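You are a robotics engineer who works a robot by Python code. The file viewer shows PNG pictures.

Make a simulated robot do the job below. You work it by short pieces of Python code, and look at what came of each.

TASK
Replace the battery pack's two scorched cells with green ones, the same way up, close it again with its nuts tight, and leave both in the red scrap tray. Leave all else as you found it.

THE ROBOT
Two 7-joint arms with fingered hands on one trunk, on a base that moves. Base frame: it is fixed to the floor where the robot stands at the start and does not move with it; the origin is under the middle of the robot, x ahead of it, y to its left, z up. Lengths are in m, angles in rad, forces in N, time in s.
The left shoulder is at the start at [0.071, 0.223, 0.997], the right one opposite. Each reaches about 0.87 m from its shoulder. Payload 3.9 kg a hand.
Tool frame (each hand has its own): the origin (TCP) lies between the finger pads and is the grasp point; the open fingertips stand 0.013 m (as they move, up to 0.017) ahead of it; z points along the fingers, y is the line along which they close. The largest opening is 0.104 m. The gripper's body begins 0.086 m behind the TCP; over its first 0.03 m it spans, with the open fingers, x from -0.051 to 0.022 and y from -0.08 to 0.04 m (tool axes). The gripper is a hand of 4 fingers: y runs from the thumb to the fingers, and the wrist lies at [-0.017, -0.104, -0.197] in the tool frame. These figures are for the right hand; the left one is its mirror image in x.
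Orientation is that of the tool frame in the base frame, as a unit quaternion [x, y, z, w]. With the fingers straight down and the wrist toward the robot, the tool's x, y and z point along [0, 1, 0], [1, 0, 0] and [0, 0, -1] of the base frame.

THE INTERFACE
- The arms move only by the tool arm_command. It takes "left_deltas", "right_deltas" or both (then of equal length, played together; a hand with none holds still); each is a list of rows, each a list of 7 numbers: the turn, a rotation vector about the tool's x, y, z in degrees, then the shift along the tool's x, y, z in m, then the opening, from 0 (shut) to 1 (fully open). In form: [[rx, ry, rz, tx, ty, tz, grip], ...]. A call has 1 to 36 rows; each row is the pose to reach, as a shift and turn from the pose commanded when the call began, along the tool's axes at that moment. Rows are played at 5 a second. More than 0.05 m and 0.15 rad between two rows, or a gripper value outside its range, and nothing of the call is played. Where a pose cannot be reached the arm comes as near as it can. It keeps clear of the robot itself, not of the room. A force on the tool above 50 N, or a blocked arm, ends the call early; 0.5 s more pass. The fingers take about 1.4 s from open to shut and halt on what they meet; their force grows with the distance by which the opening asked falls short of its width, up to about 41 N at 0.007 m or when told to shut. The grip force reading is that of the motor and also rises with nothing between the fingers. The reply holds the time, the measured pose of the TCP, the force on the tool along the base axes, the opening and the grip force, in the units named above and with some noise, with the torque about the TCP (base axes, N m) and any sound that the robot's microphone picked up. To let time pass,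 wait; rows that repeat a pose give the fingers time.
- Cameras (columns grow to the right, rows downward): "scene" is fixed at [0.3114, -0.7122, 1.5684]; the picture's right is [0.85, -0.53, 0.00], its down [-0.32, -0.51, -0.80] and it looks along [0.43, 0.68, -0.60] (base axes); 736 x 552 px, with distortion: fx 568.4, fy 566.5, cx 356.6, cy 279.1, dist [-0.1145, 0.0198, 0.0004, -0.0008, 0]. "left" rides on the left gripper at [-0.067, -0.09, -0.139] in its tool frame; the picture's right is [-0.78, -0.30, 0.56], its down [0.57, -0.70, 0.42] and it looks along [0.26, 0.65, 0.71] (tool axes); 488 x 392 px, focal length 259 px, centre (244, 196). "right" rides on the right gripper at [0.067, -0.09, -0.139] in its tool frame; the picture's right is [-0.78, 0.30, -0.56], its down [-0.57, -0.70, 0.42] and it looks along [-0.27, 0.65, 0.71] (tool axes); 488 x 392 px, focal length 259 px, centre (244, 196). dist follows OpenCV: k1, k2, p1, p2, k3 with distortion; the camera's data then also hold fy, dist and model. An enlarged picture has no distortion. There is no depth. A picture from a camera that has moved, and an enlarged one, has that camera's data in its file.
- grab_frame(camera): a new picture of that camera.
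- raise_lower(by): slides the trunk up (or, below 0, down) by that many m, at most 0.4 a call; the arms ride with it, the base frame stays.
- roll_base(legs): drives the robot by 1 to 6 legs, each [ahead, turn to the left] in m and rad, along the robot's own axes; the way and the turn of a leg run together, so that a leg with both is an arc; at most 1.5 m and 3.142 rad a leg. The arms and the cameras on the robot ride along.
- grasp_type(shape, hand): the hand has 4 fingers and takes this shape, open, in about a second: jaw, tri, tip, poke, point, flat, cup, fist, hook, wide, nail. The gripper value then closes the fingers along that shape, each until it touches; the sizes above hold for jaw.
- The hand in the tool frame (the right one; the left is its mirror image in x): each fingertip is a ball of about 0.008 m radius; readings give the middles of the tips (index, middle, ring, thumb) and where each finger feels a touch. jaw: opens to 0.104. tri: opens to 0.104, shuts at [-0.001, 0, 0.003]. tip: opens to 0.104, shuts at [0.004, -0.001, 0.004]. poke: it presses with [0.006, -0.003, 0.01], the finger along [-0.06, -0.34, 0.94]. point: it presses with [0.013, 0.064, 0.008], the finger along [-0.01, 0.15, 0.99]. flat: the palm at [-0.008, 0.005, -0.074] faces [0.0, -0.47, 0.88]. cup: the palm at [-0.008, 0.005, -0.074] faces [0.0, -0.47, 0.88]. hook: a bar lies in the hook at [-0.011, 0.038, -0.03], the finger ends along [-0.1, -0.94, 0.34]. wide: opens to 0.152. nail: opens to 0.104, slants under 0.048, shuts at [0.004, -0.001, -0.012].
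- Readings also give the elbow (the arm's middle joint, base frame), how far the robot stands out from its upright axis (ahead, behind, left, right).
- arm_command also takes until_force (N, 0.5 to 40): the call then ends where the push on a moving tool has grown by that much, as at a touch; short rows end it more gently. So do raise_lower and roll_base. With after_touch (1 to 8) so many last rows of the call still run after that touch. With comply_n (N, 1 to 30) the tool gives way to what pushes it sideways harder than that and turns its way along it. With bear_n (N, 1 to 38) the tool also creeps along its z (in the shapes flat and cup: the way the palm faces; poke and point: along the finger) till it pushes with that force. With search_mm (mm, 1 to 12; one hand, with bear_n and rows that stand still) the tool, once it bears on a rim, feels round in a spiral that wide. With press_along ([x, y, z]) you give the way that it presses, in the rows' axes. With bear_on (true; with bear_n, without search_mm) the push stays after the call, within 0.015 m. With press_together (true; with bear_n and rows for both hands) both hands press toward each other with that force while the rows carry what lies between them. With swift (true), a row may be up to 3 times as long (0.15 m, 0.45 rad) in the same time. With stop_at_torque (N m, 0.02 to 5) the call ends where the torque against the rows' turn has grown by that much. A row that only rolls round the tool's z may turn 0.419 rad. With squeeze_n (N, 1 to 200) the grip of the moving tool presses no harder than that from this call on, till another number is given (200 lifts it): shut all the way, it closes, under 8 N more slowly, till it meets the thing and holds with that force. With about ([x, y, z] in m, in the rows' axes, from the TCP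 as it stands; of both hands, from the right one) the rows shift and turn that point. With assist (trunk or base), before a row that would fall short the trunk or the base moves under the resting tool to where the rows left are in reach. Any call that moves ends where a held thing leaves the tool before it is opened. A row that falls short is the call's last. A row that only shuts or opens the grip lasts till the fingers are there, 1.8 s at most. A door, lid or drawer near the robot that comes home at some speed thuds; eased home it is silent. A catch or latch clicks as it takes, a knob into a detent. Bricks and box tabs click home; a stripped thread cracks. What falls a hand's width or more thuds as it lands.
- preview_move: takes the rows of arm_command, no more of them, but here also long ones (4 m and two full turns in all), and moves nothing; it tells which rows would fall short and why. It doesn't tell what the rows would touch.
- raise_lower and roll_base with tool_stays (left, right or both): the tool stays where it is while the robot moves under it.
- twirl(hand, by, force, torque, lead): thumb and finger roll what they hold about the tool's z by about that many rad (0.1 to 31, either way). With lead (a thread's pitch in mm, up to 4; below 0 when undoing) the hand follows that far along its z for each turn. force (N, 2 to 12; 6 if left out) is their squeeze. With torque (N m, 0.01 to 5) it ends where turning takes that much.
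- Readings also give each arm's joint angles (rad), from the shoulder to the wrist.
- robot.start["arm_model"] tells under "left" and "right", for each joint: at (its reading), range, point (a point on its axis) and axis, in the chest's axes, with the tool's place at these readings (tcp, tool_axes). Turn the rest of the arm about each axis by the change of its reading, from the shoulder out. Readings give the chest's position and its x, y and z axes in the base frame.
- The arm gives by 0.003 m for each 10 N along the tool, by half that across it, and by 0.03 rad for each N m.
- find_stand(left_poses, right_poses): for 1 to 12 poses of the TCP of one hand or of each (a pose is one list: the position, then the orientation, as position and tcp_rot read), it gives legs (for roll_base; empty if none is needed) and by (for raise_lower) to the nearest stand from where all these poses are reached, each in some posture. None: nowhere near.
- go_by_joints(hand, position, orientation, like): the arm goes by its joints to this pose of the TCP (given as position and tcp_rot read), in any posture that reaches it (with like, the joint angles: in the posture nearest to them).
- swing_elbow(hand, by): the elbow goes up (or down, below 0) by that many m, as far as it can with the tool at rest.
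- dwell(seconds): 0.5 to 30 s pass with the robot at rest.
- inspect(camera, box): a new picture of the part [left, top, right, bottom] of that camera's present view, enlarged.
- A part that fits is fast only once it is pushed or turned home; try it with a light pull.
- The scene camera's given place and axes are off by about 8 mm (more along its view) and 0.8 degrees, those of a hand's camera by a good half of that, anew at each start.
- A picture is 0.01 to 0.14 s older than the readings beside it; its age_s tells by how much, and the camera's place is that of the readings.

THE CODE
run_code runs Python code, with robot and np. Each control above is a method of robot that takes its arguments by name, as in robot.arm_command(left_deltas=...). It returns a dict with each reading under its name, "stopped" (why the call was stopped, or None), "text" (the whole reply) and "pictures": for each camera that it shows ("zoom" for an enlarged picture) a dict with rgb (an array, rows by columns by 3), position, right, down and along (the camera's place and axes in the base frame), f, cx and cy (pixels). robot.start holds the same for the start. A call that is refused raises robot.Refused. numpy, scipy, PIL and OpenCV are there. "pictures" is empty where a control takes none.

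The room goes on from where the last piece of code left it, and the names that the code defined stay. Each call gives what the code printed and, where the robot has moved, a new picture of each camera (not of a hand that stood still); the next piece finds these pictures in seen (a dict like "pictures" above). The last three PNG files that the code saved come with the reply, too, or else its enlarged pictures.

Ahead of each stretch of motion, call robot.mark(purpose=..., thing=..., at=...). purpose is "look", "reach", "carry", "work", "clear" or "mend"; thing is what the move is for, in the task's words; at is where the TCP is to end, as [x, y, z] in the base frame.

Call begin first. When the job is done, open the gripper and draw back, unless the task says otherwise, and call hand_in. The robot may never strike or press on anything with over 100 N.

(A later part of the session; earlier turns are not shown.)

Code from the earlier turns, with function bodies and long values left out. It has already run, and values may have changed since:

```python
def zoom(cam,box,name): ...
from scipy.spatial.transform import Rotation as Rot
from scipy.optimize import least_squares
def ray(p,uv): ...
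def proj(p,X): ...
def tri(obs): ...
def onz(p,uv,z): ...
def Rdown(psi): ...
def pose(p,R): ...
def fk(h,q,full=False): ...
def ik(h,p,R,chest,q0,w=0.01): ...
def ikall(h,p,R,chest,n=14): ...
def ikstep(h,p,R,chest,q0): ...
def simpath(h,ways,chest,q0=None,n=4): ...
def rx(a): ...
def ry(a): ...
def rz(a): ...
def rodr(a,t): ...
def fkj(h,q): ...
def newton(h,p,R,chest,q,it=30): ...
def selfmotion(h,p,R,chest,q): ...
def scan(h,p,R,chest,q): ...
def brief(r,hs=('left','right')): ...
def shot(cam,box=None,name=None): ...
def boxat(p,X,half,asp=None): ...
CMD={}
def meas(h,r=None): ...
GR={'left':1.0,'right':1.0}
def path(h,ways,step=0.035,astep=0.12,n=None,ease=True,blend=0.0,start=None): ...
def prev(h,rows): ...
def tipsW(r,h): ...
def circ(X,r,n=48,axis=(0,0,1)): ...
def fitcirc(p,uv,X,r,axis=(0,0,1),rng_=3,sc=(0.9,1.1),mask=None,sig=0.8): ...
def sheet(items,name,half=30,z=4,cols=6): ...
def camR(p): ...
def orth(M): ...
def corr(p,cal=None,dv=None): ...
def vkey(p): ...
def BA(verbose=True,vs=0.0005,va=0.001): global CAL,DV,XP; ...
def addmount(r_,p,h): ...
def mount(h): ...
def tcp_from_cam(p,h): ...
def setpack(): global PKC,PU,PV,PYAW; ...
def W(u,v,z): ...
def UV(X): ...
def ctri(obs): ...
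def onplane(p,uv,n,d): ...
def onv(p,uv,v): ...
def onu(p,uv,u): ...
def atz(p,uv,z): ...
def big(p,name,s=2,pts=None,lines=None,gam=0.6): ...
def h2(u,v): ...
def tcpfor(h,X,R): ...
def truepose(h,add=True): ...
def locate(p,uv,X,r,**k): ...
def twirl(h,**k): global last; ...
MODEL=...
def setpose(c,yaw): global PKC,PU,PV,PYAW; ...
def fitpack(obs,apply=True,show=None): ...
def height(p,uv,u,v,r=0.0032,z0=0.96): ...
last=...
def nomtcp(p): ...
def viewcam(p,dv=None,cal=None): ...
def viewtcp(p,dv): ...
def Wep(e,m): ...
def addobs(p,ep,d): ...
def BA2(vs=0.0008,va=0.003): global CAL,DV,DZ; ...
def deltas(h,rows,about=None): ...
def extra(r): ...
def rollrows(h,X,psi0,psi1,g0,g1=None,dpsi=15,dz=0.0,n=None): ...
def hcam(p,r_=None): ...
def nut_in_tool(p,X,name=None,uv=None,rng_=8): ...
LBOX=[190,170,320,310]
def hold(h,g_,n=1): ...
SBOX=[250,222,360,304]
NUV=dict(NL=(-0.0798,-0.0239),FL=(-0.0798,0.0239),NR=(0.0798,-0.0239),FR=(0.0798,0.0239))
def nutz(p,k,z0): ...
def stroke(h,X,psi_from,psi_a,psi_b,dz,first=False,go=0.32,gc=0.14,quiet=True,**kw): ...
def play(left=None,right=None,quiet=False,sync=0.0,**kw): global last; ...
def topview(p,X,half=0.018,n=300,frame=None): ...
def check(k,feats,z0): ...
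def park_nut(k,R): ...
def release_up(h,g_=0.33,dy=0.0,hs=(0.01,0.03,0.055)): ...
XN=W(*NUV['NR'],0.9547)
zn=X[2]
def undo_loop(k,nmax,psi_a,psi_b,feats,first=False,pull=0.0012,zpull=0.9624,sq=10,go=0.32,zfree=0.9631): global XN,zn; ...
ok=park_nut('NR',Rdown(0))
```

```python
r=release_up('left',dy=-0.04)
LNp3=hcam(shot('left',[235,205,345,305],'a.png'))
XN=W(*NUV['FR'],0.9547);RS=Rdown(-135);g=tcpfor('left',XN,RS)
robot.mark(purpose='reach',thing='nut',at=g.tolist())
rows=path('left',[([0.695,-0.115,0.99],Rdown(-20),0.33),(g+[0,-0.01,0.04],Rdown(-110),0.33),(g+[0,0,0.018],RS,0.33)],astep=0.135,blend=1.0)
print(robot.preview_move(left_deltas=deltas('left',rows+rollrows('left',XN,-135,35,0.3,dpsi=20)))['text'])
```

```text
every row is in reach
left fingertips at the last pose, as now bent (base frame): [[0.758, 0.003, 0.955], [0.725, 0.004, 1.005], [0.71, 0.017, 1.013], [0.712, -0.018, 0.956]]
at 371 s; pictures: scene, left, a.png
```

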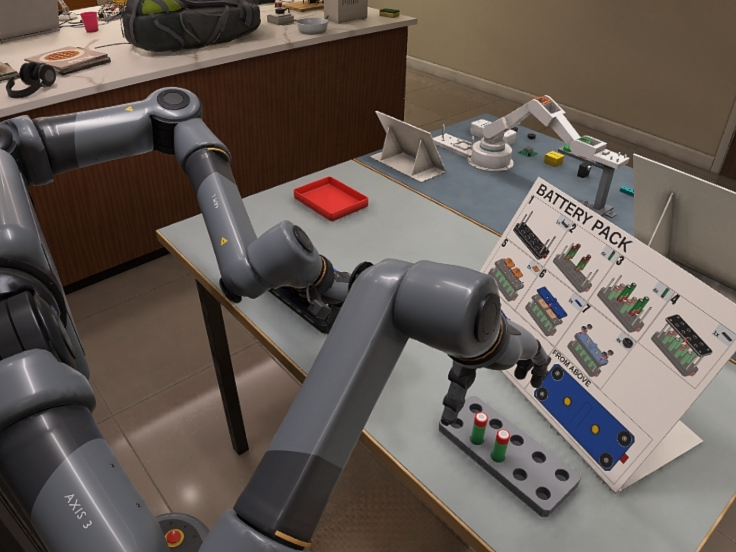

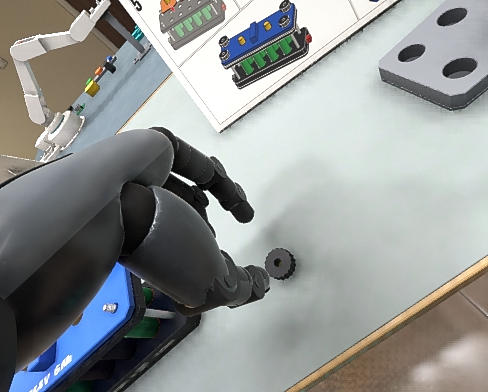

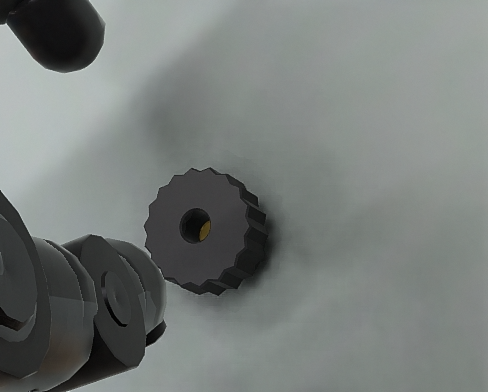

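```python
r=play(left=rows,sync=0.35)
P=nut_in_tool(shot('left',LBOX),W(*NUV['FR'],0.9582),'b.png')
SG=shot('scene',SBOX,'c.png')
```

```text
left err mm [-1.6 -1.3  0.8] deg [ 0.26  0.02 -0.03]
left [ 0.7365 -0.0111  0.9772] F [0.2, -0.2, 0.3] T [0.01, 0.03, -0.02] w 0.0353 gf 0.1 q [1.456, 0.539, -1.203, 1.152, 2.157, -1.539, -1.471]
stopped: None t 374.9
nut top seen at [ 0.7352 -0.0076  0.9582] r 3.36 off mm [-0.5 -1.2  0. ] in tool [-3.5 -2.4 18.8]
at 375 s; pictures: scene, left, b.png, c.png
```

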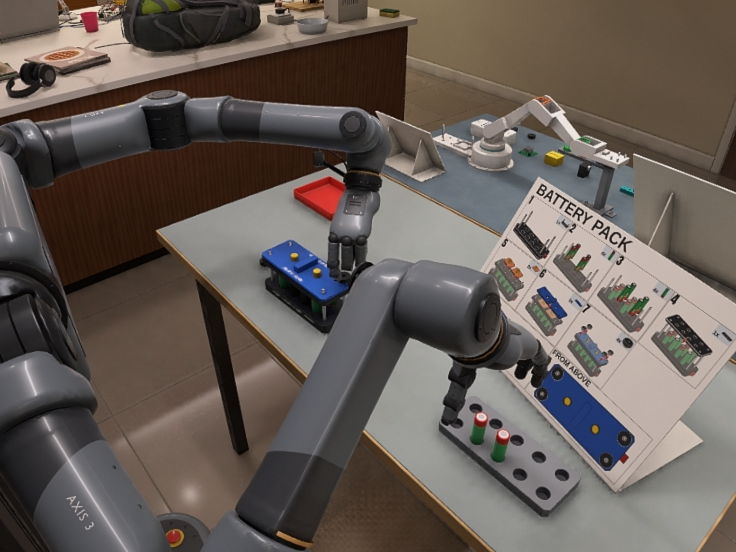

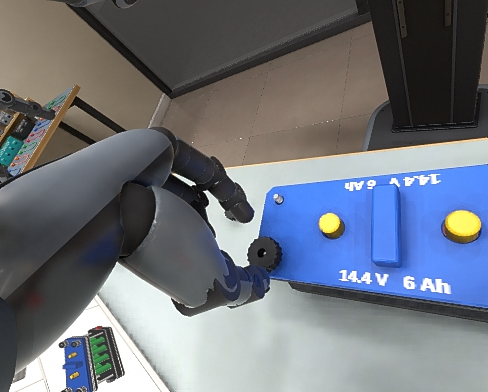

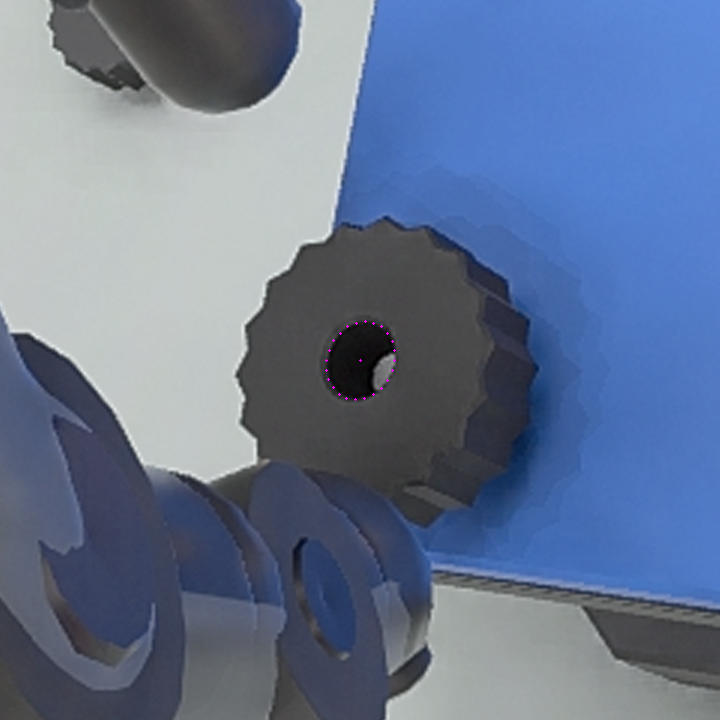

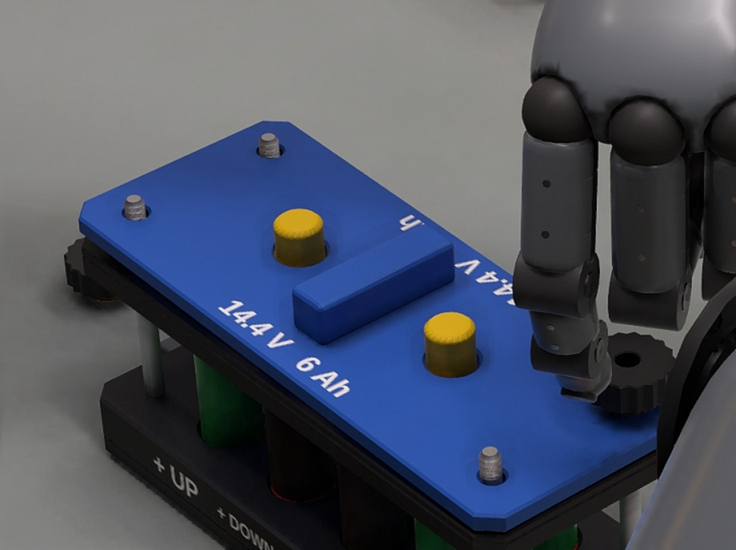

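```python
fitpack([(SG,dict(sNL=None,sFL=None,sNR=None,pL=None,pR=None))]);print(nutz(SG,'FR',0.9582))
CMD['left']=(CMD['left'][0]-[0.0005,0,0],CMD['left'][1])
XN=W(*NUV['FR'],0.9547);g=tcpfor('left',XN,RS)
robot.mark(purpose='work',thing='nut',at=g.tolist())
r=play(left=path('left',[(g,RS,0.30)],n=2))
P=nut_in_tool(shot('left',LBOX),W(*NUV['FR'],0.9582))
zn=0.9582
r=stroke('left',XN,35,-135,35,0.00047,first=True,squeeze_n=12,gc=0.05)
SG=shot('scene',SBOX,'c.png');LG=shot('left',LBOX,'b.png')
```

```text
pack [0.6986 0.0682 9.5847] moved mm [-0.1 -0.1] deg -0.11 res [ 0.1 -0.1 -0.  -0.1  0.1 -0.  -0.1  0.1  0.   0.1]
[0.0798 0.0239 0.9581]
left err mm [ 0.  -1.3 -0.1] deg [ 0.15  0.06 -0.03]
left [ 0.7379 -0.0112  0.9583] F [-0.5, 0.2, -0.1] T [-0.02, -0.01, 0.0] w 0.0293 gf 0.1 q [1.428, 0.518, -1.206, 1.127, 2.136, -1.525, -1.496]
stopped: None t 375.7
nut top seen at [ 0.7352 -0.0078  0.9582] r 3.35 off mm [-0.3 -1.3  0. ] in tool [-4.8 -1.  -0.3]
>> left_touch: [[-0.0064, 0.0094, 0.0032], -, -, [-0.0014, -0.0133, 0.0011]]
t 379.8 F [-0.9, 1.0, 0.6] T [0.01, -0.05, -0.02] w 0.0187 gf 11.7 None err [-0.   1.2 -1.7]
at 380 s; pictures: scene, left, c.png, b.png
```

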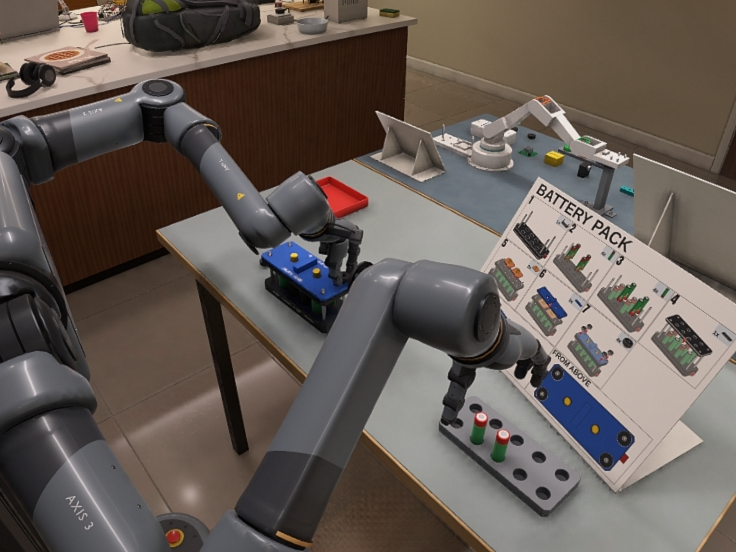

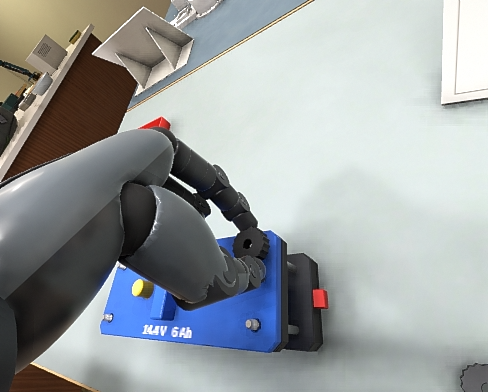

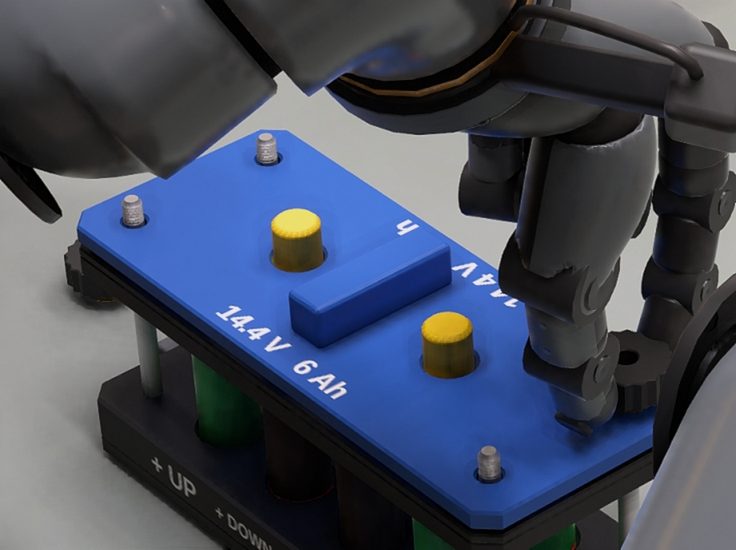

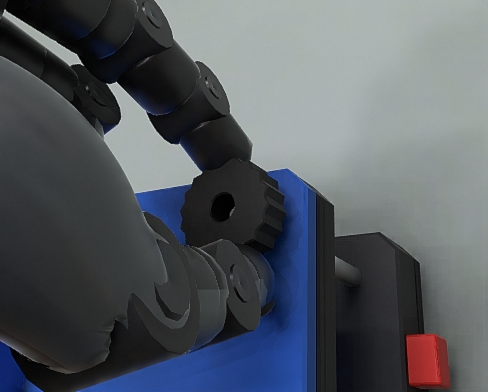

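```python
zn=0.95855
print(undo_loop('FR',10,-138,29,['sNL','sNR','pL','pR'],sq=10,go=0.32))
```

```text
>> left_touch: [[-0.0066, 0.0114, 0.0034], -, -, [-0.0011, -0.0121, 0.0016]]
t 386.9 F [-1.0, 1.1, -1.6] T [-0.01, 0.0, -0.02] w 0.0216 gf 9.9 None err [1.5 1.3 1.3]
pack [ 0.6988  0.0688 10.1688] moved mm [0.1 0.6] deg 0.58 res [ 0.  -0.1 -0.1 -0.  -0.2  0.1  0.3  0. ]
   hand cam: hole px [221.  203.8] in tool [-3.4 -0.1  0.9]
   nut [0.0799 0.024  0.9591] rise 0.50
>> left_touch: [[-0.0077, 0.0115, 0.0037], -, -, [-0.0012, -0.0122, 0.0015]]
t 394.1 F [2.7, 1.7, 0.1] T [0.02, -0.07, -0.03] w 0.0216 gf 9.7 None err [-0.2 -0.7 -1.4]
pack [ 0.6987  0.0688 10.1555] moved mm [-0. -0.] deg -0.01 res [ 0.  -0.1 -0.1 -0.  -0.2  0.1  0.3  0.1]
   hand cam: hole px [219.6 199. ] in tool [-4.5 -0.1 -1.2]
   nut [0.0799 0.024  0.9595] rise 0.41
>> left_touch: [[-0.0066, 0.0122, 0.0035], -, -, [-0.0018, -0.0123, 0.0033]]
t 401.3 F [-0.9, 2.7, -0.1] T [-0.02, 0.0, -0.03] w 0.0218 gf 7.3 None err [-0.6 -0.1 -1.1]
pack [ 0.6988  0.0688 10.1484] moved mm [ 0. -0.] deg -0.01 res [ 0.  -0.1 -0.1 -0.  -0.2  0.1  0.3  0.1]
   hand cam: hole px [217.3 201.6] in tool [-3.5 -0.1 -0.9]
   nut [0.0799 0.024  0.9599] rise 0.46
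>> left_touch: [[-0.0087, 0.0113, 0.0039], -, -, [0.0007, -0.0121, 0.0032]]
t 408.7 F [0.2, 1.0, 1.0] T [-0.06, 0.01, -0.03] w 0.0208 gf 6.9 None err [-0.6  0.4 -1.3]
pack [ 0.6987  0.0687 10.1229] moved mm [-0. -0.] deg -0.03 res [ 0.  -0.1 -0.1 -0.  -0.2  0.1  0.2  0.1]
   hand cam: hole px [219.1 201.3] in tool [-4.1 -0.5 -1. ]
   nut [0.0799 0.024  0.9603] rise 0.40
>> left_touch: [[-0.0061, 0.0114, 0.0031], -, -, [-0.0017, -0.0126, 0.0031]]
t 416.0 F [-1.5, 2.4, 0.1] T [0.03, 0.02, -0.01] w 0.0213 gf 9.8 None err [ 1.   0.9 -0.5]
pack [ 0.6987  0.0687 10.1187] moved mm [-0. -0.] deg -0.00 res [ 0.  -0.1 -0.1 -0.  -0.2  0.1  0.2  0.1]
   hand cam: hole px [221.1 202.3] in tool [-4.2 -0.7 -0.5]
   nut [0.0799 0.024  0.9608] rise 0.45
>> left_touch: [[-0.0087, 0.0112, 0.0042], -, -, [-0.0015, -0.0129, 0.0034]]
t 423.4 F [0.0, 5.4, 0.6] T [-0.01, 0.0, -0.03] w 0.0201 gf 10.1 None err [ 0.1  2.9 -0.4]
pack [ 0.6987  0.0687 10.0957] moved mm [-0. -0.] deg -0.02 res [ 0.  -0.1 -0.1 -0.  -0.2  0.   0.2  0.1]
   hand cam: hole px [224.2 199.3] in tool [-5.2 -0.3 -0.3]
   nut [0.0799 0.024  0.9612] rise 0.42
>> left_touch: [[-0.007, 0.011, 0.0028], -, -, [-0.0004, -0.0122, 0.0026]]
t 431.3 F [0.5, 2.7, 0.2] T [0.0, -0.03, 0.0] w 0.0184 gf 10.5 None err [ 1.8 -0.4 -0.8]
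pack [ 0.6988  0.0686 10.0958] moved mm [ 0.1 -0.1] deg 0.00 res [ 0.  -0.1 -0.1 -0.  -0.2  0.   0.2  0.1]
   hand cam: hole px [217.6 204.7] in tool [-3.4 -1.1 -1.1]
   nut [0.0799 0.024  0.9616] rise 0.42
>> left_touch: [[-0.006, 0.0111, 0.0033], -, -, [-0.0021, -0.0131, 0.0021]]
t 438.8 F [-0.3, 1.1, 0.5] T [0.01, -0.02, 0.0] w 0.0215 gf 10.1 None err [0.1 0.5 1. ]
pack [ 0.6988  0.0686 10.1219] moved mm [ 0.1 -0. ] deg 0.03 res [ 0.  -0.1 -0.1 -0.  -0.2  0.   0.2  0.1]
   hand cam: hole px [221.3 203.5] in tool [-3.5 -0.   1. ]
   nut [0.0799 0.024  0.9621] rise 0.51
>> left_touch: [[-0.0071, 0.0109, 0.0042], -, -, [0.0003, -0.0132, 0.0017]]
t 446.3 F [1.0, 3.0, -4.5] T [0.0, -0.01, -0.02] w 0.0212 gf 9.8 None err [ 0.2  0.4 -1.2]
pack [ 0.699   0.0685 10.1666] moved mm [ 0.1 -0.1] deg 0.04 res [ 0.  -0.1 -0.1 -0.  -0.2  0.   0.2  0.1]
   hand cam: hole px [220.8 204.3] in tool [-3.7 -0.7  0.2]
   nut [0.0799 0.024  0.9625] rise 0.40
>> left_touch: [[-0.0067, 0.0111, 0.0041], -, -, [-0.002, -0.0131, 0.0018]]
t 454.0 F [1.2, 2.1, -0.2] T [0.02, 0.01, 0.01] w 0.0205 gf 9.7 None err [ 1.8  0.9 -0.9]
pack [ 0.6993  0.0685 10.4282] moved mm [0.4 0.1] deg 0.26 res [ 0.  -0.1 -0.  -0.  -0.2  0.1  0.2  0.1]
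   hand cam: hole px [222.3 203.2] in tool [-4.1 -0.5  0.3]
   nut [0.08   0.0242 0.9629] rise 0.33
False
at 454 s; pictures: scene, left, c.png
```

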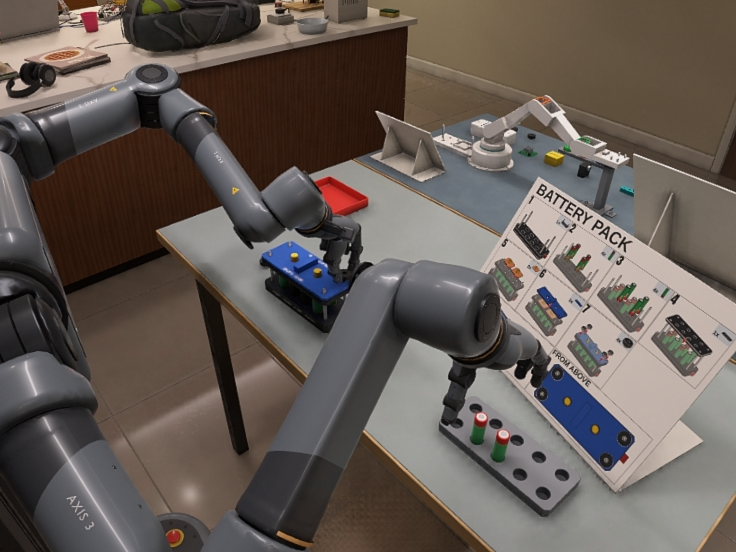

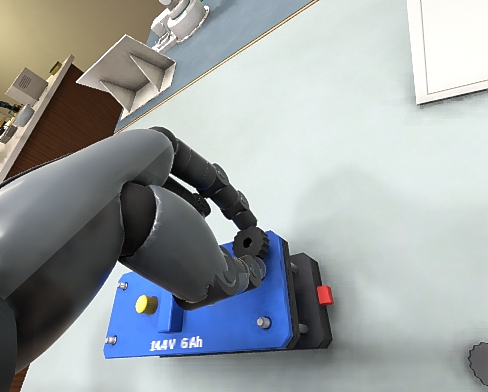

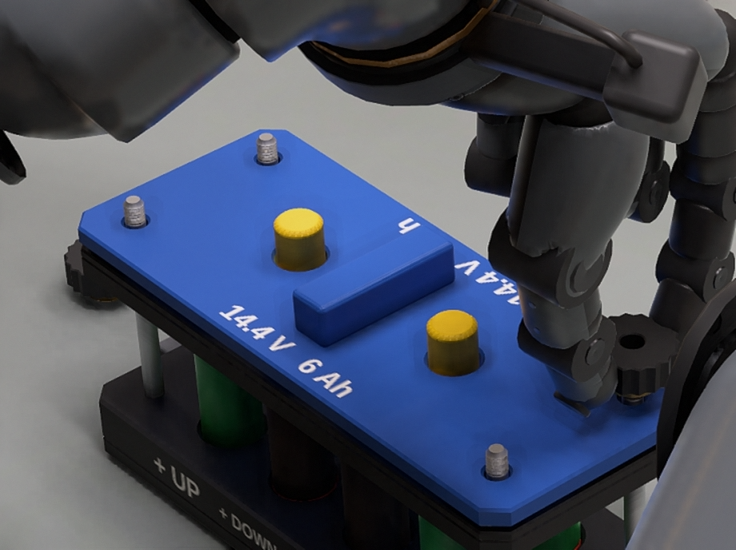

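```python
ok=park_nut('FR',Rdown(0));print(ok,last['stopped'])
LN=shot('left',LBOX,'b.png')
```

```text
>> left_touch: [[-0.0073, 0.0105, 0.0037], -, -, [-0.003, -0.0131, 0.0031]]
left err mm [-0.1 -1.8 -1.2] deg [0.32 0.32 0.32]
left [ 0.7456 -0.1177  0.8783] F [0.1, 0.4, -0.1] T [-0.03, 0.0, 0.02] w 0.0205 gf 9.8 q [1.496, 0.37, -1.714, 1.578, 0.812, -1.187, 1.806]
stopped: None t 457.4
>> left_touch: [[-0.0062, 0.0119, 0.0036], -, -, [-0.002, -0.0141, 0.0018]]
left err mm [ 1.2 -0.6  4.2] deg [0.16 0.16 0.32]
left [ 0.7469 -0.1165  0.8757] F [0.2, 0.4, 0.5] T [-0.03, -0.01, -0.03] w 0.0206 gf 10.1 q [1.491, 0.372, -1.716, 1.576, 0.805, -1.185, 1.808]
stopped: stopped in row 5 (left hand): the force on the tool changed by as much as was asked; the commanded pose now lies on the row's line, as far along as the tool got t 458.8
>> left_touch: [[-0.0055, 0.0117, 0.0042], -, -, [-0.0017, -0.013, 0.0022]]
>> stopped in row 5 (left hand): the force on the tool changed by as much as was asked; the commanded pose now lies on the row's line, as far along as the tool got
True stopped in row 5 (left hand): the force on the tool changed by as much as was asked; the commanded pose now lies on the row's line, as far along as the tool got
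at 459 s; pictures: scene, left, b.png
```

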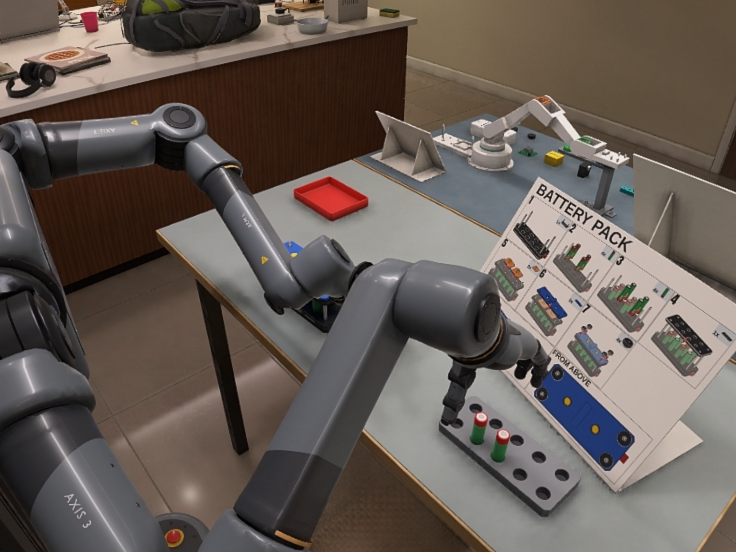

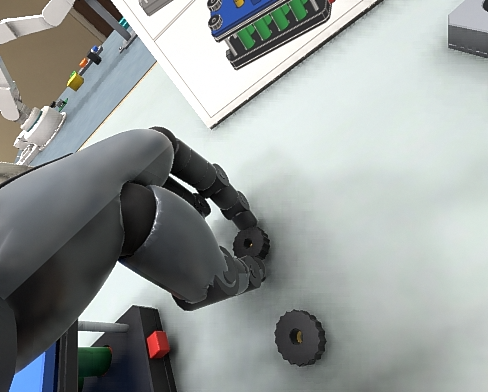

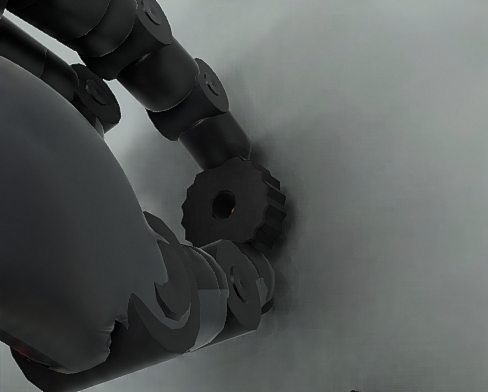

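```python
r=release_up('left',dy=-0.04,hs=(0.01,0.03,0.06,0.095))
LNp4=hcam(shot('left',[240,225,380,365],'a.png'))
robot.mark(purpose='reach',thing='lid',at=W(0,0,0.957).tolist())
r=robot.grasp_type(shape='tri',hand='left');last=r;GR['left']=1.0;print(r['left_fingertips'],r['left_gripper_width'])
RL=Rdown(PYAW-90);g=W(0,0,0.957)
rows=path('left',[([0.735,-0.08,1.0],Rdown(-15),0.7),(g+[0,0,0.04],Rdown(PYAW-85),0.22),(g+[0,0,0.025],RL,0.19)],astep=0.135,blend=1.0)
r=play(left=rows+rows[-1:],sync=0.35);print(r['left_fingertips'])
SG=shot('scene',SBOX,'c.png');LG=shot('left',[170,150,340,330],'b.png')
```

```text
[[-0.0115, 0.0562, 0.0036], [0.0114, 0.0557, 0.0037], [0.0298, -0.007, -0.054], [-0.0006, -0.06, 0.001]] 0.0939
left err mm [-0.7  0.6 -2. ] deg [0.21 0.25 0.24]
left [0.6986 0.0691 0.98  ] F [0.6, 0.3, -0.6] T [0.01, -0.02, -0.01] w 0.0213 gf 0.0 q [1.466, 1.199, -1.449, 1.988, 1.939, -0.77, -0.449]
stopped: None t 465.3
[[-0.0081, 0.0159, 0.0032], [0.0107, 0.0164, 0.0035], [0.0298, -0.007, -0.054], [-0.0007, -0.0178, 0.0032]]
at 465 s; pictures: scene, left, a.png, c.png, b.png
```

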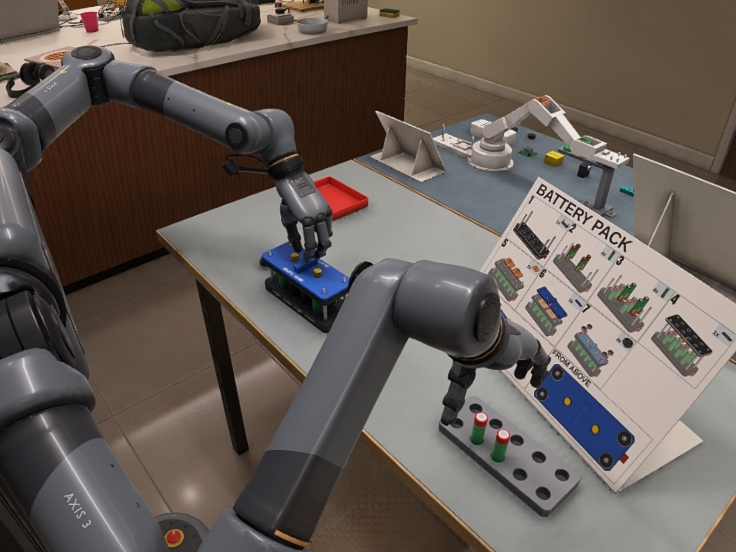

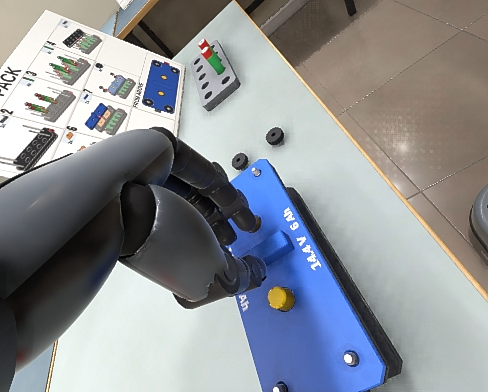

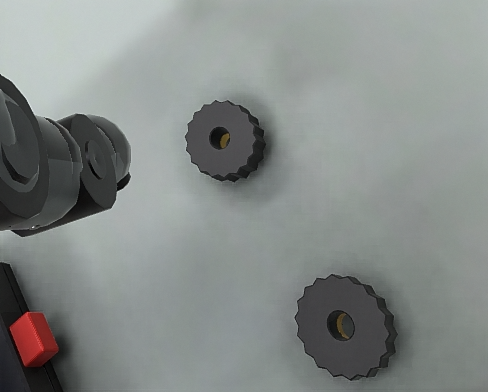

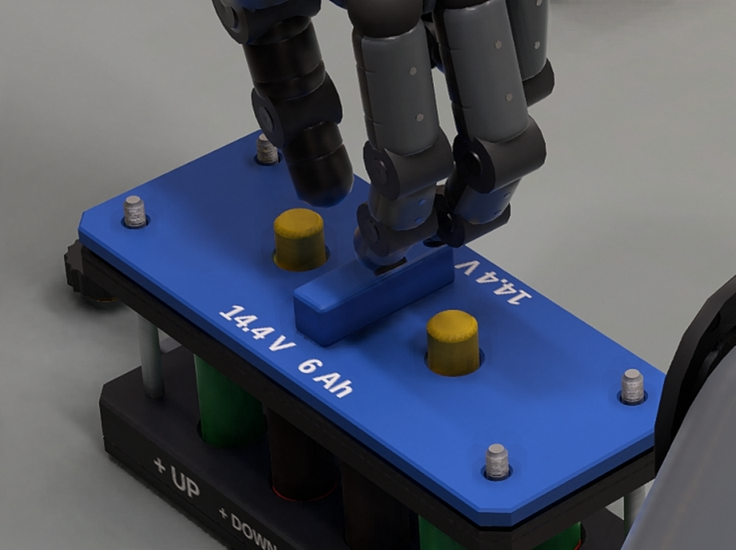

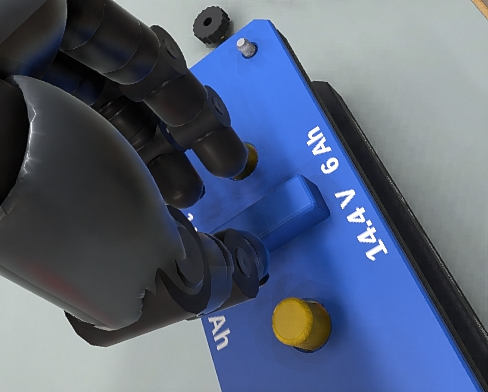

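```python
fitpack([(SG,dict(sNL=None,sFR=None,sNR=None))])
for k in('pL','pR'):MODEL[k]=(*MODEL[k][:2],0.9556,0.0068)
def feat_shot(h,X,half=42,name=None):
    full=hcam(shot(h)) if h!='scene' else corr(shot(h))
    return shot(h,boxat(full,X,half if h!='scene' else 62),name)
def fithand(h,feats,show=None,rng_=8,sp=0.0012,sa=0.004,pics=None):
    """feats: names in MODEL or (X,r). Returns the true TCP pose seen against these features."""
    O=[];items=[];full=hcam(shot(h))
    for k in feats:
        X,r_=(W(*MODEL[k][:3]),MODEL[k][3]) if isinstance(k,str) else k
        p=shot(h,boxat(full,X,45));q=hcam(p)
        c,rr,Q=fitcirc(q,proj(q,X),X,r_,rng_=rng_,sc=(0.97,1.03));O.append((p,X,c));items.append((p,c,Q))
    if show:sheet(items,show,half=70,z=2,cols=4)
    t,R=nomtcp(p);t2,R2=meas(h);d0=np.r_[(t2-t)*0.6,Rot.from_matrix(R2@R.T).as_rotvec()*0.5]
    def f(d):
        o=[]
        for p,X,c in O:
            q=viewcam(p,d);o.append((proj(q,X)-c)*np.linalg.norm(X-q['position'])/q['f']/0.00015)
        return np.concatenate(o+[(d-d0)/np.array([sp]*3+[sa]*3)])
    s=least_squares(f,d0,x_scale=1e-3,loss='soft_l1',f_scale=2);tt,RR=viewtcp(p,s.x)
    print('true tcp',tt,'- cmd mm',((tt-CMD[h][0])*1000).round(1),'deg',Rot.from_matrix(RR@CMD[h][1].T).as_rotvec(degrees=True).round(2),'- reading',((tt-t2)*1000).round(1),'res mm',(s.fun[:-6]*0.15).round(2))
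    global LASTDV;LASTDV=s.x
    return tt,RR
tt,RR=fithand('left',['sNR','sNL','pL'],show='a.png')
```

```text
pack [ 0.6993  0.0684 10.4823] moved mm [-0.  -0.1] deg 0.05 res [-0.  -0.1 -0.1  0.   0.1  0. ]
true tcp [0.6983 0.0695 0.9814] - cmd mm [-0.7  0.8  0.1] deg [0.16 0.19 0.3 ] - reading [-0.3  0.4  1.4] res mm [-0.07  0.01 -0.02  0.1   0.08 -0.13]
at 465 s; pictures: a.png
```

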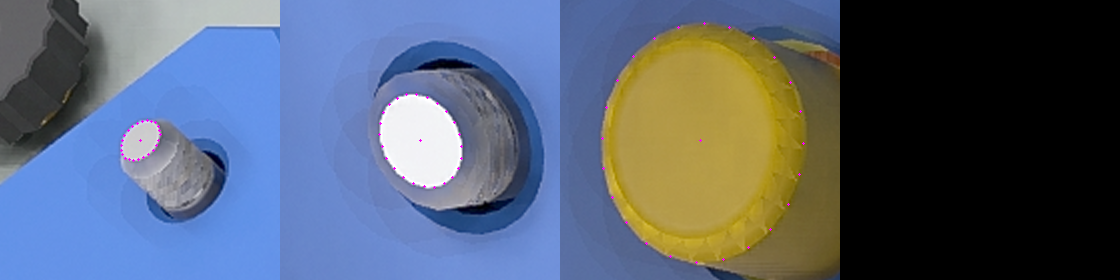

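```python
def synctrue(h,tt,RR,k=1.0,kr=0.6):
    p,R=CMD[h];CMD[h]=(p+k*(tt-p),Rot.from_rotvec(kr*Rot.from_matrix(RR@R.T).as_rotvec()).as_matrix()@R)
synctrue('left',tt,RR)
MID3=np.array([0.0004,-0.0008,0.0033])
RL=Rdown(PYAW-90);g=W(0,0,0.9537)-RL@MID3;print(g)
r=play(left=path('left',[(g+[0,0,0.012],RL,0.185),(g,RL,0.185)],n=5),until_force=2.5)
SG=shot('scene',SBOX,'a.png')
if not r['stopped']:
    r=play(left=hold('left',0.0),squeeze_n=15);print(r['left_fingertips'])
    SG=shot('scene',SBOX,'c.png');LG=shot('left',[170,150,340,330],'b.png')
```

```text
[0.6991 0.0675 0.957 ]
left err mm [ 0.9  0.1 -0.2] deg [0.21 0.25 0.19]
left [0.7    0.0676 0.9568] F [0.3, 0.6, 0.1] T [-0.02, 0.01, -0.03] w 0.02 gf 0.0 q [1.429, 1.169, -1.47, 1.97, 1.899, -0.735, -0.45]
stopped: None t 466.7
>> left_touch: [[-0.0052, 0.0275, 0.0021], -, -, -]
left err mm [ 1.1  0.1 -0.5] deg [0.21 0.25 0.19]
left [0.7002 0.0676 0.9565] F [-0.8, 1.9, 0.4] T [-0.04, 0.03, -0.03] w 0.0094 gf 15.5 q [1.429, 1.168, -1.468, 1.97, 1.899, -0.735, -0.45]
stopped: None t 468.7
>> left_mean force: [-0.27, 0.89, 0.31]
>> left_touch: [[-0.009, 0.006, 0.0041], [0.0106, 0.0063, 0.0042], -, [0.0, -0.0083, 0.0029]]
>> right_mean force: [-0.03, -0.15, 0.04]
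[[-0.0076, 0.0108, 0.0048], [0.0116, 0.0117, 0.0036], [0.0294, -0.0064, -0.0635], [-0.0001, -0.014, 0.0026]]
at 469 s; pictures: scene, left, a.png, c.png, b.png
```

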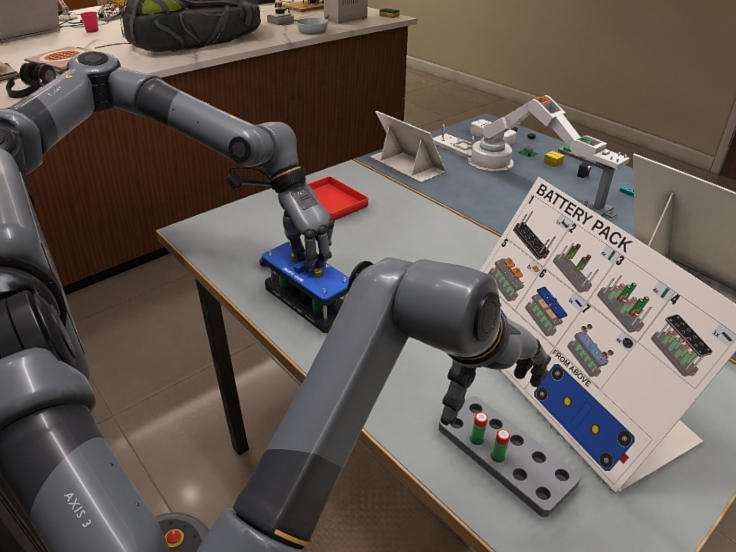

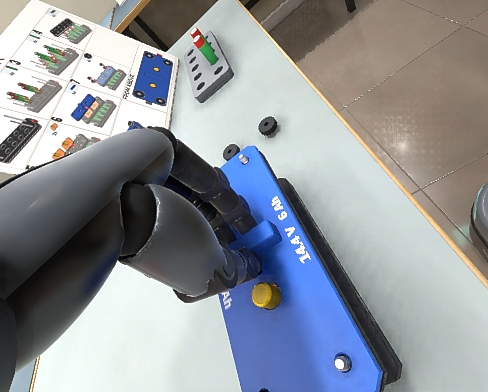

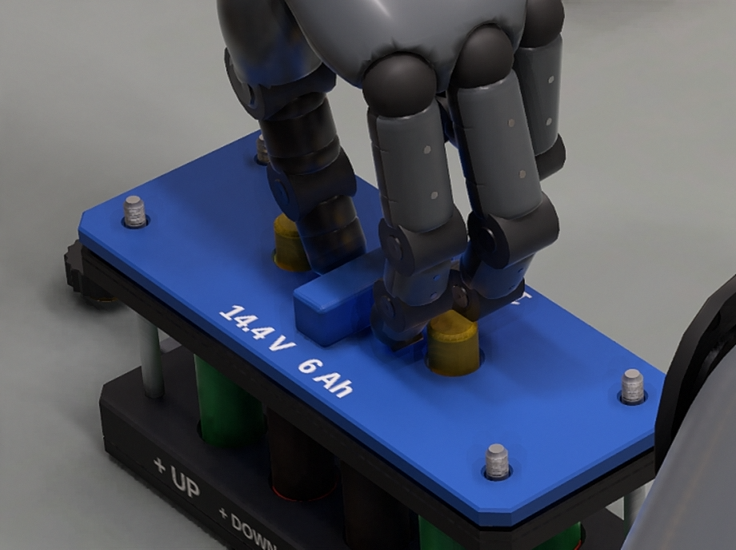

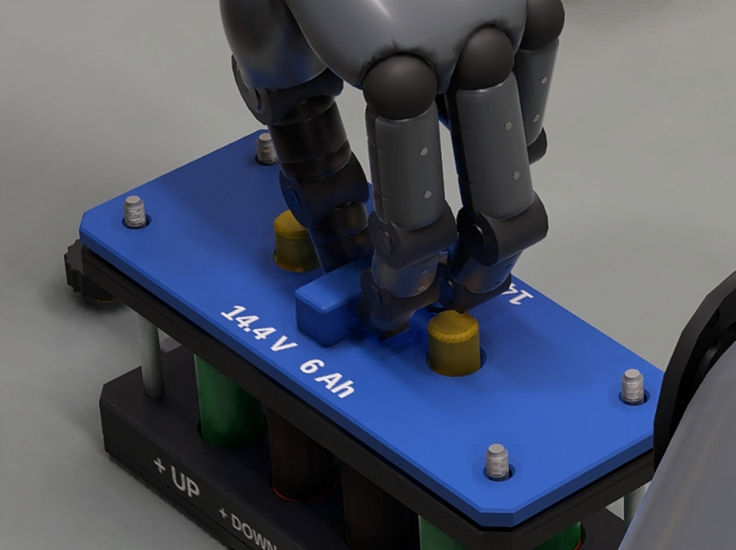

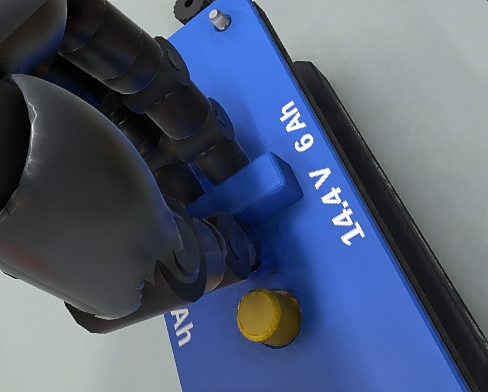

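```python
LIDG=dict(cmd=CMD['left'],pack=(PKC.copy(),PYAW))
LIDP=W(0,0.16,0.8777)-RL@MID3*[1,1,0]
robot.mark(purpose='carry',thing='lid',at=LIDP.tolist())
p0=CMD['left'][0]
r=play(left=path('left',[(p0+[0,0,0.02],RL,None)],n=5),until_force=4)
SG=shot('scene',SBOX,'c.png');LG=shot('left',[200,130,420,392],'b.png')
rows=path('left',[(p0+[0.004,0,0.032],RL,None),([LIDP[0]-0.03,LIDP[1]-0.004,0.985],RL,None),(LIDP+[0,0,0.05],RL,None),(LIDP+[0,0,0.007],RL,None)],step=0.025,blend=0.8)
print(robot.preview_move(left_deltas=deltas('left',rows))['text'])
```

```text
left err mm [ 2.5 -1.1  0.8] deg [ 0.01 -0.11  0.3 ]
left [0.7016 0.0664 0.9778] F [-0.2, 0.4, -1.2] T [0.0, -0.01, 0.01] w 0.0084 gf 14.9 q [1.449, 1.19, -1.436, 1.983, 1.922, -0.766, -0.443]
stopped: None t 470.8
>> left_touch: [[-0.0082, 0.0061, 0.0049], [0.011, 0.0055, 0.0041], -, [0.0, -0.0075, 0.0032]]
every row is in reach
left fingertips at the last pose, as now bent (base frame): [[0.852, 0.083, 0.882], [0.871, 0.086, 0.882], [0.886, 0.107, 0.949], [0.856, 0.109, 0.883]]
at 471 s; pictures: scene, left, c.png, b.png
```

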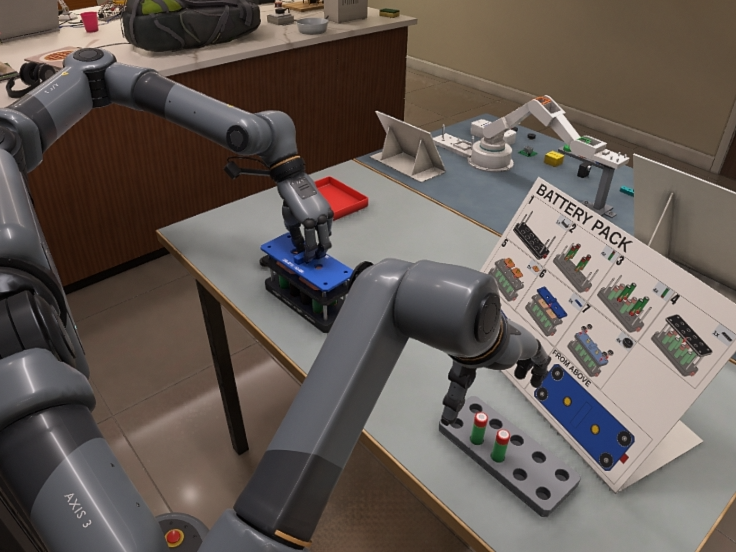

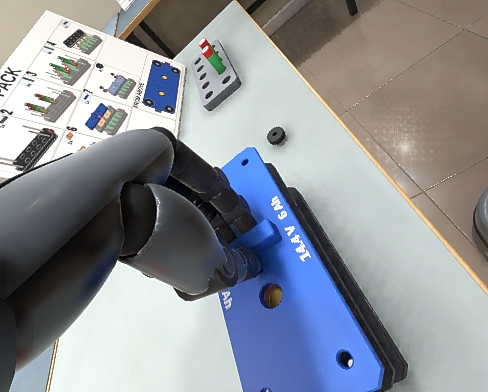

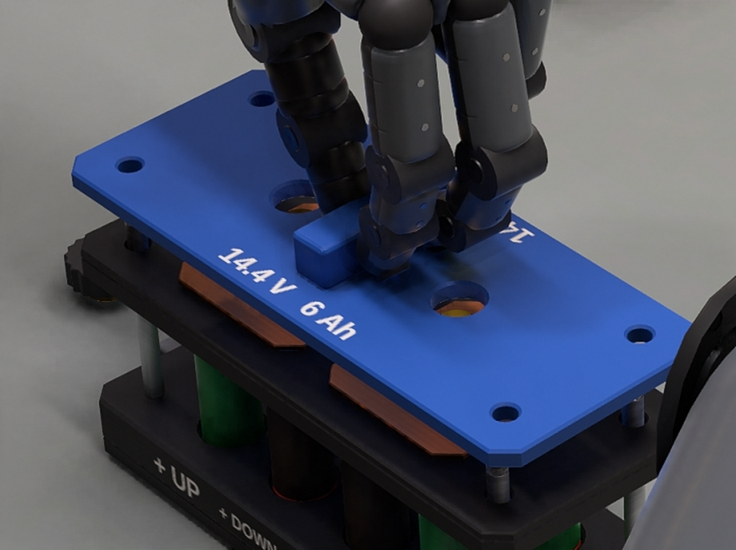

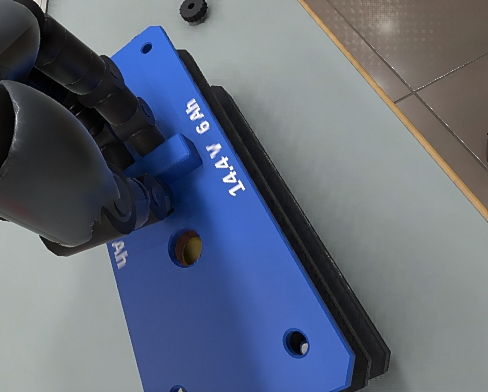

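```python
r=play(left=rows,sync=0.35)
r=play(left=path('left',[(LIDP+[0,0,-0.004],RL,None)],n=6,ease=False),until_force=2.0)
SG=shot('scene',SBOX,'c.png');SL=shot('scene',[335,205,455,295],'b.png')
```

```text
left err mm [ 1.5  0.7 -1.1] deg [0.11 0.01 0.07]
left [0.8579 0.0974 0.8836] F [-0.7, 0.3, -1.6] T [-0.03, 0.0, 0.01] w 0.0084 gf 15.1 q [1.3, 0.649, -1.295, 0.963, 2.065, -1.009, -1.033]
stopped: None t 473.5
>> left_touch: [[-0.0077, 0.0075, 0.0035], [0.0113, 0.0059, 0.0046], -, [0.0, -0.0078, 0.0028]]
left err mm [ 1.3 -1.8  6.3] deg [0.  0.  0.3]
left [0.8577 0.0949 0.88  ] F [0.2, 0.0, -1.1] T [-0.01, -0.01, -0.01] w 0.0084 gf 15.2 q [1.292, 0.639, -1.29, 0.951, 2.058, -1.007, -1.038]
stopped: stopped in row 6 (left hand): the force on the tool changed by as much as was asked; the commanded pose now lies on the row's line, as far along as the tool got t 475.2
>> left_touch: [[-0.0078, 0.0079, 0.0038], [0.0102, 0.0061, 0.004], -, [0.0, -0.0067, 0.0023]]
>> stopped in row 6 (left hand): the force on the tool changed by as much as was asked; the commanded pose now lies on the row's line, as far along as the tool got
at 475 s; pictures: scene, left, c.png, b.png
```

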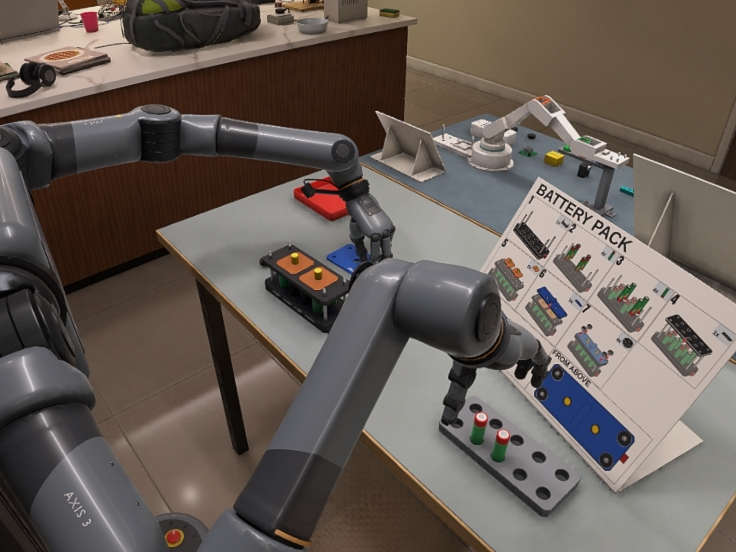

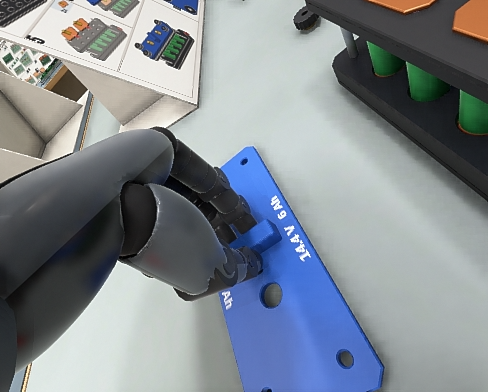

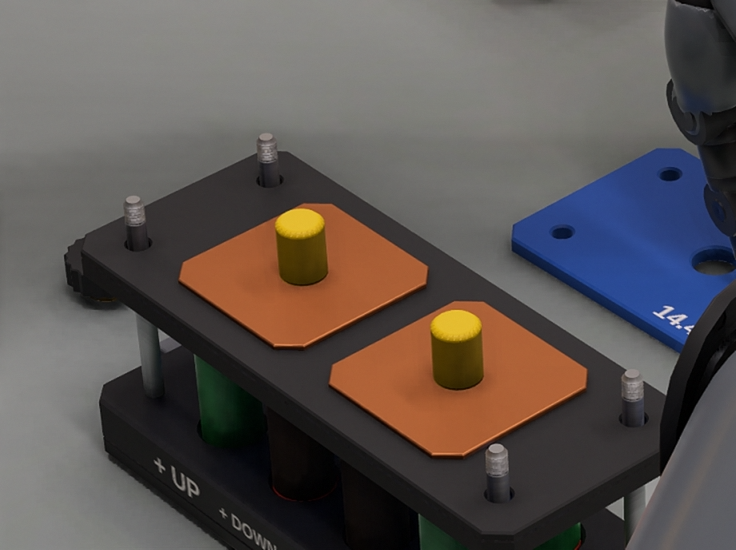

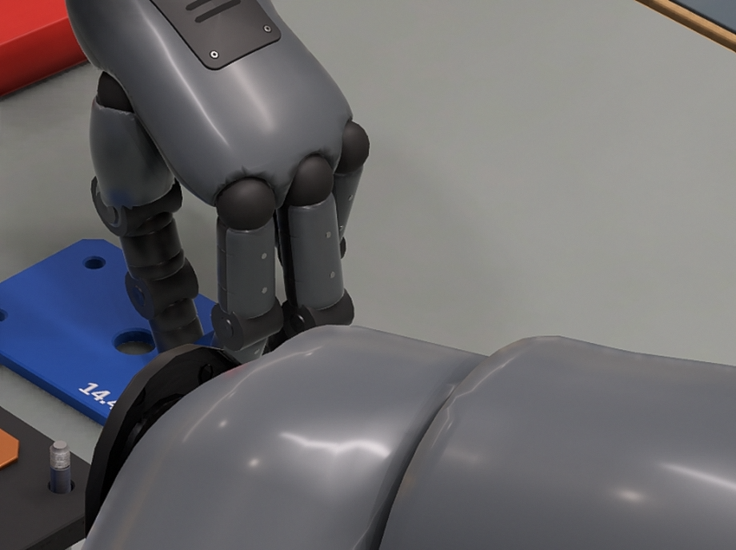

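```python
SH0=SG
fitpack([(SG,dict(sNL=None,sFL=None,sFR=None,sNR=None))])
for k in('pL','pR'):
    q=corr(SG);c,rr,Q=fitcirc(q,proj(q,W(*MODEL[k][:3])),W(*MODEL[k][:3]),0.0068);print(k,UV(onz(q,c,0.9556)))
THING='lid'
p0=CMD['left'][0];LIDT=(p0-[0,0,0.001],RL)
robot.mark(purpose='clear',thing='lid',at=(p0+[0,0,0.04]).tolist())
r=play(left=[(p0-[0,0,0.001],RL,0.0),(p0-[0,0,0.001],RL,0.24),(p0+[0,0,0.008],RL,0.26),(p0+[0,0,0.03],RL,0.35),(p0+[-0.005,0,0.06],RL,0.5)],quiet=True)
LLid=hcam(shot('left'));SLid=shot('scene',[320,215,410,282],'a.png')
RH=Rdown(PYAW);MIDH=np.array([0.0,-0.001,0.0030]);g=W(0,0,0.9336)-RH@MIDH
robot.mark(purpose='reach',thing='cell holder',at=g.tolist())
rows=path('left',[([0.83,0.092,0.99],Rdown(-62),0.62),(g+[0.005,0,0.062],Rdown(0),0.88),(g+[0,0,0.04],RH,0.88)],astep=0.135,blend=1.0)
r=play(left=rows+rows[-1:],sync=0.0);print(r['left_fingertips'])
SG=shot('scene',SBOX,'c.png')
```

```text
pack [ 0.6993  0.0683 10.441 ] moved mm [-0.  -0.1] deg -0.04 res [ 0.  -0.1 -0.1 -0.1  0.   0.   0.   0.1]
pL [-0.0338  0.0004  0.9556]
pR [0.0341 0.0009 0.9556]
left err mm [ 1.6 -0.2  1.1] deg [-0.04 -0.41  0.11]
left [0.7019 0.0683 0.9777] F [-0.2, 0.1, -0.1] T [0.03, 0.01, -0.01] w 0.0915 gf 0.0 q [1.557, 1.054, -1.676, 2.243, 0.845, -1.325, 1.887]
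stopped: None t 480.8
[[-0.0121, 0.0536, 0.004], [0.0106, 0.0541, 0.0041], [0.0304, -0.0067, -0.0544], [0.0006, -0.0549, 0.003]]
at 481 s; pictures: scene, left, a.png, c.png
```

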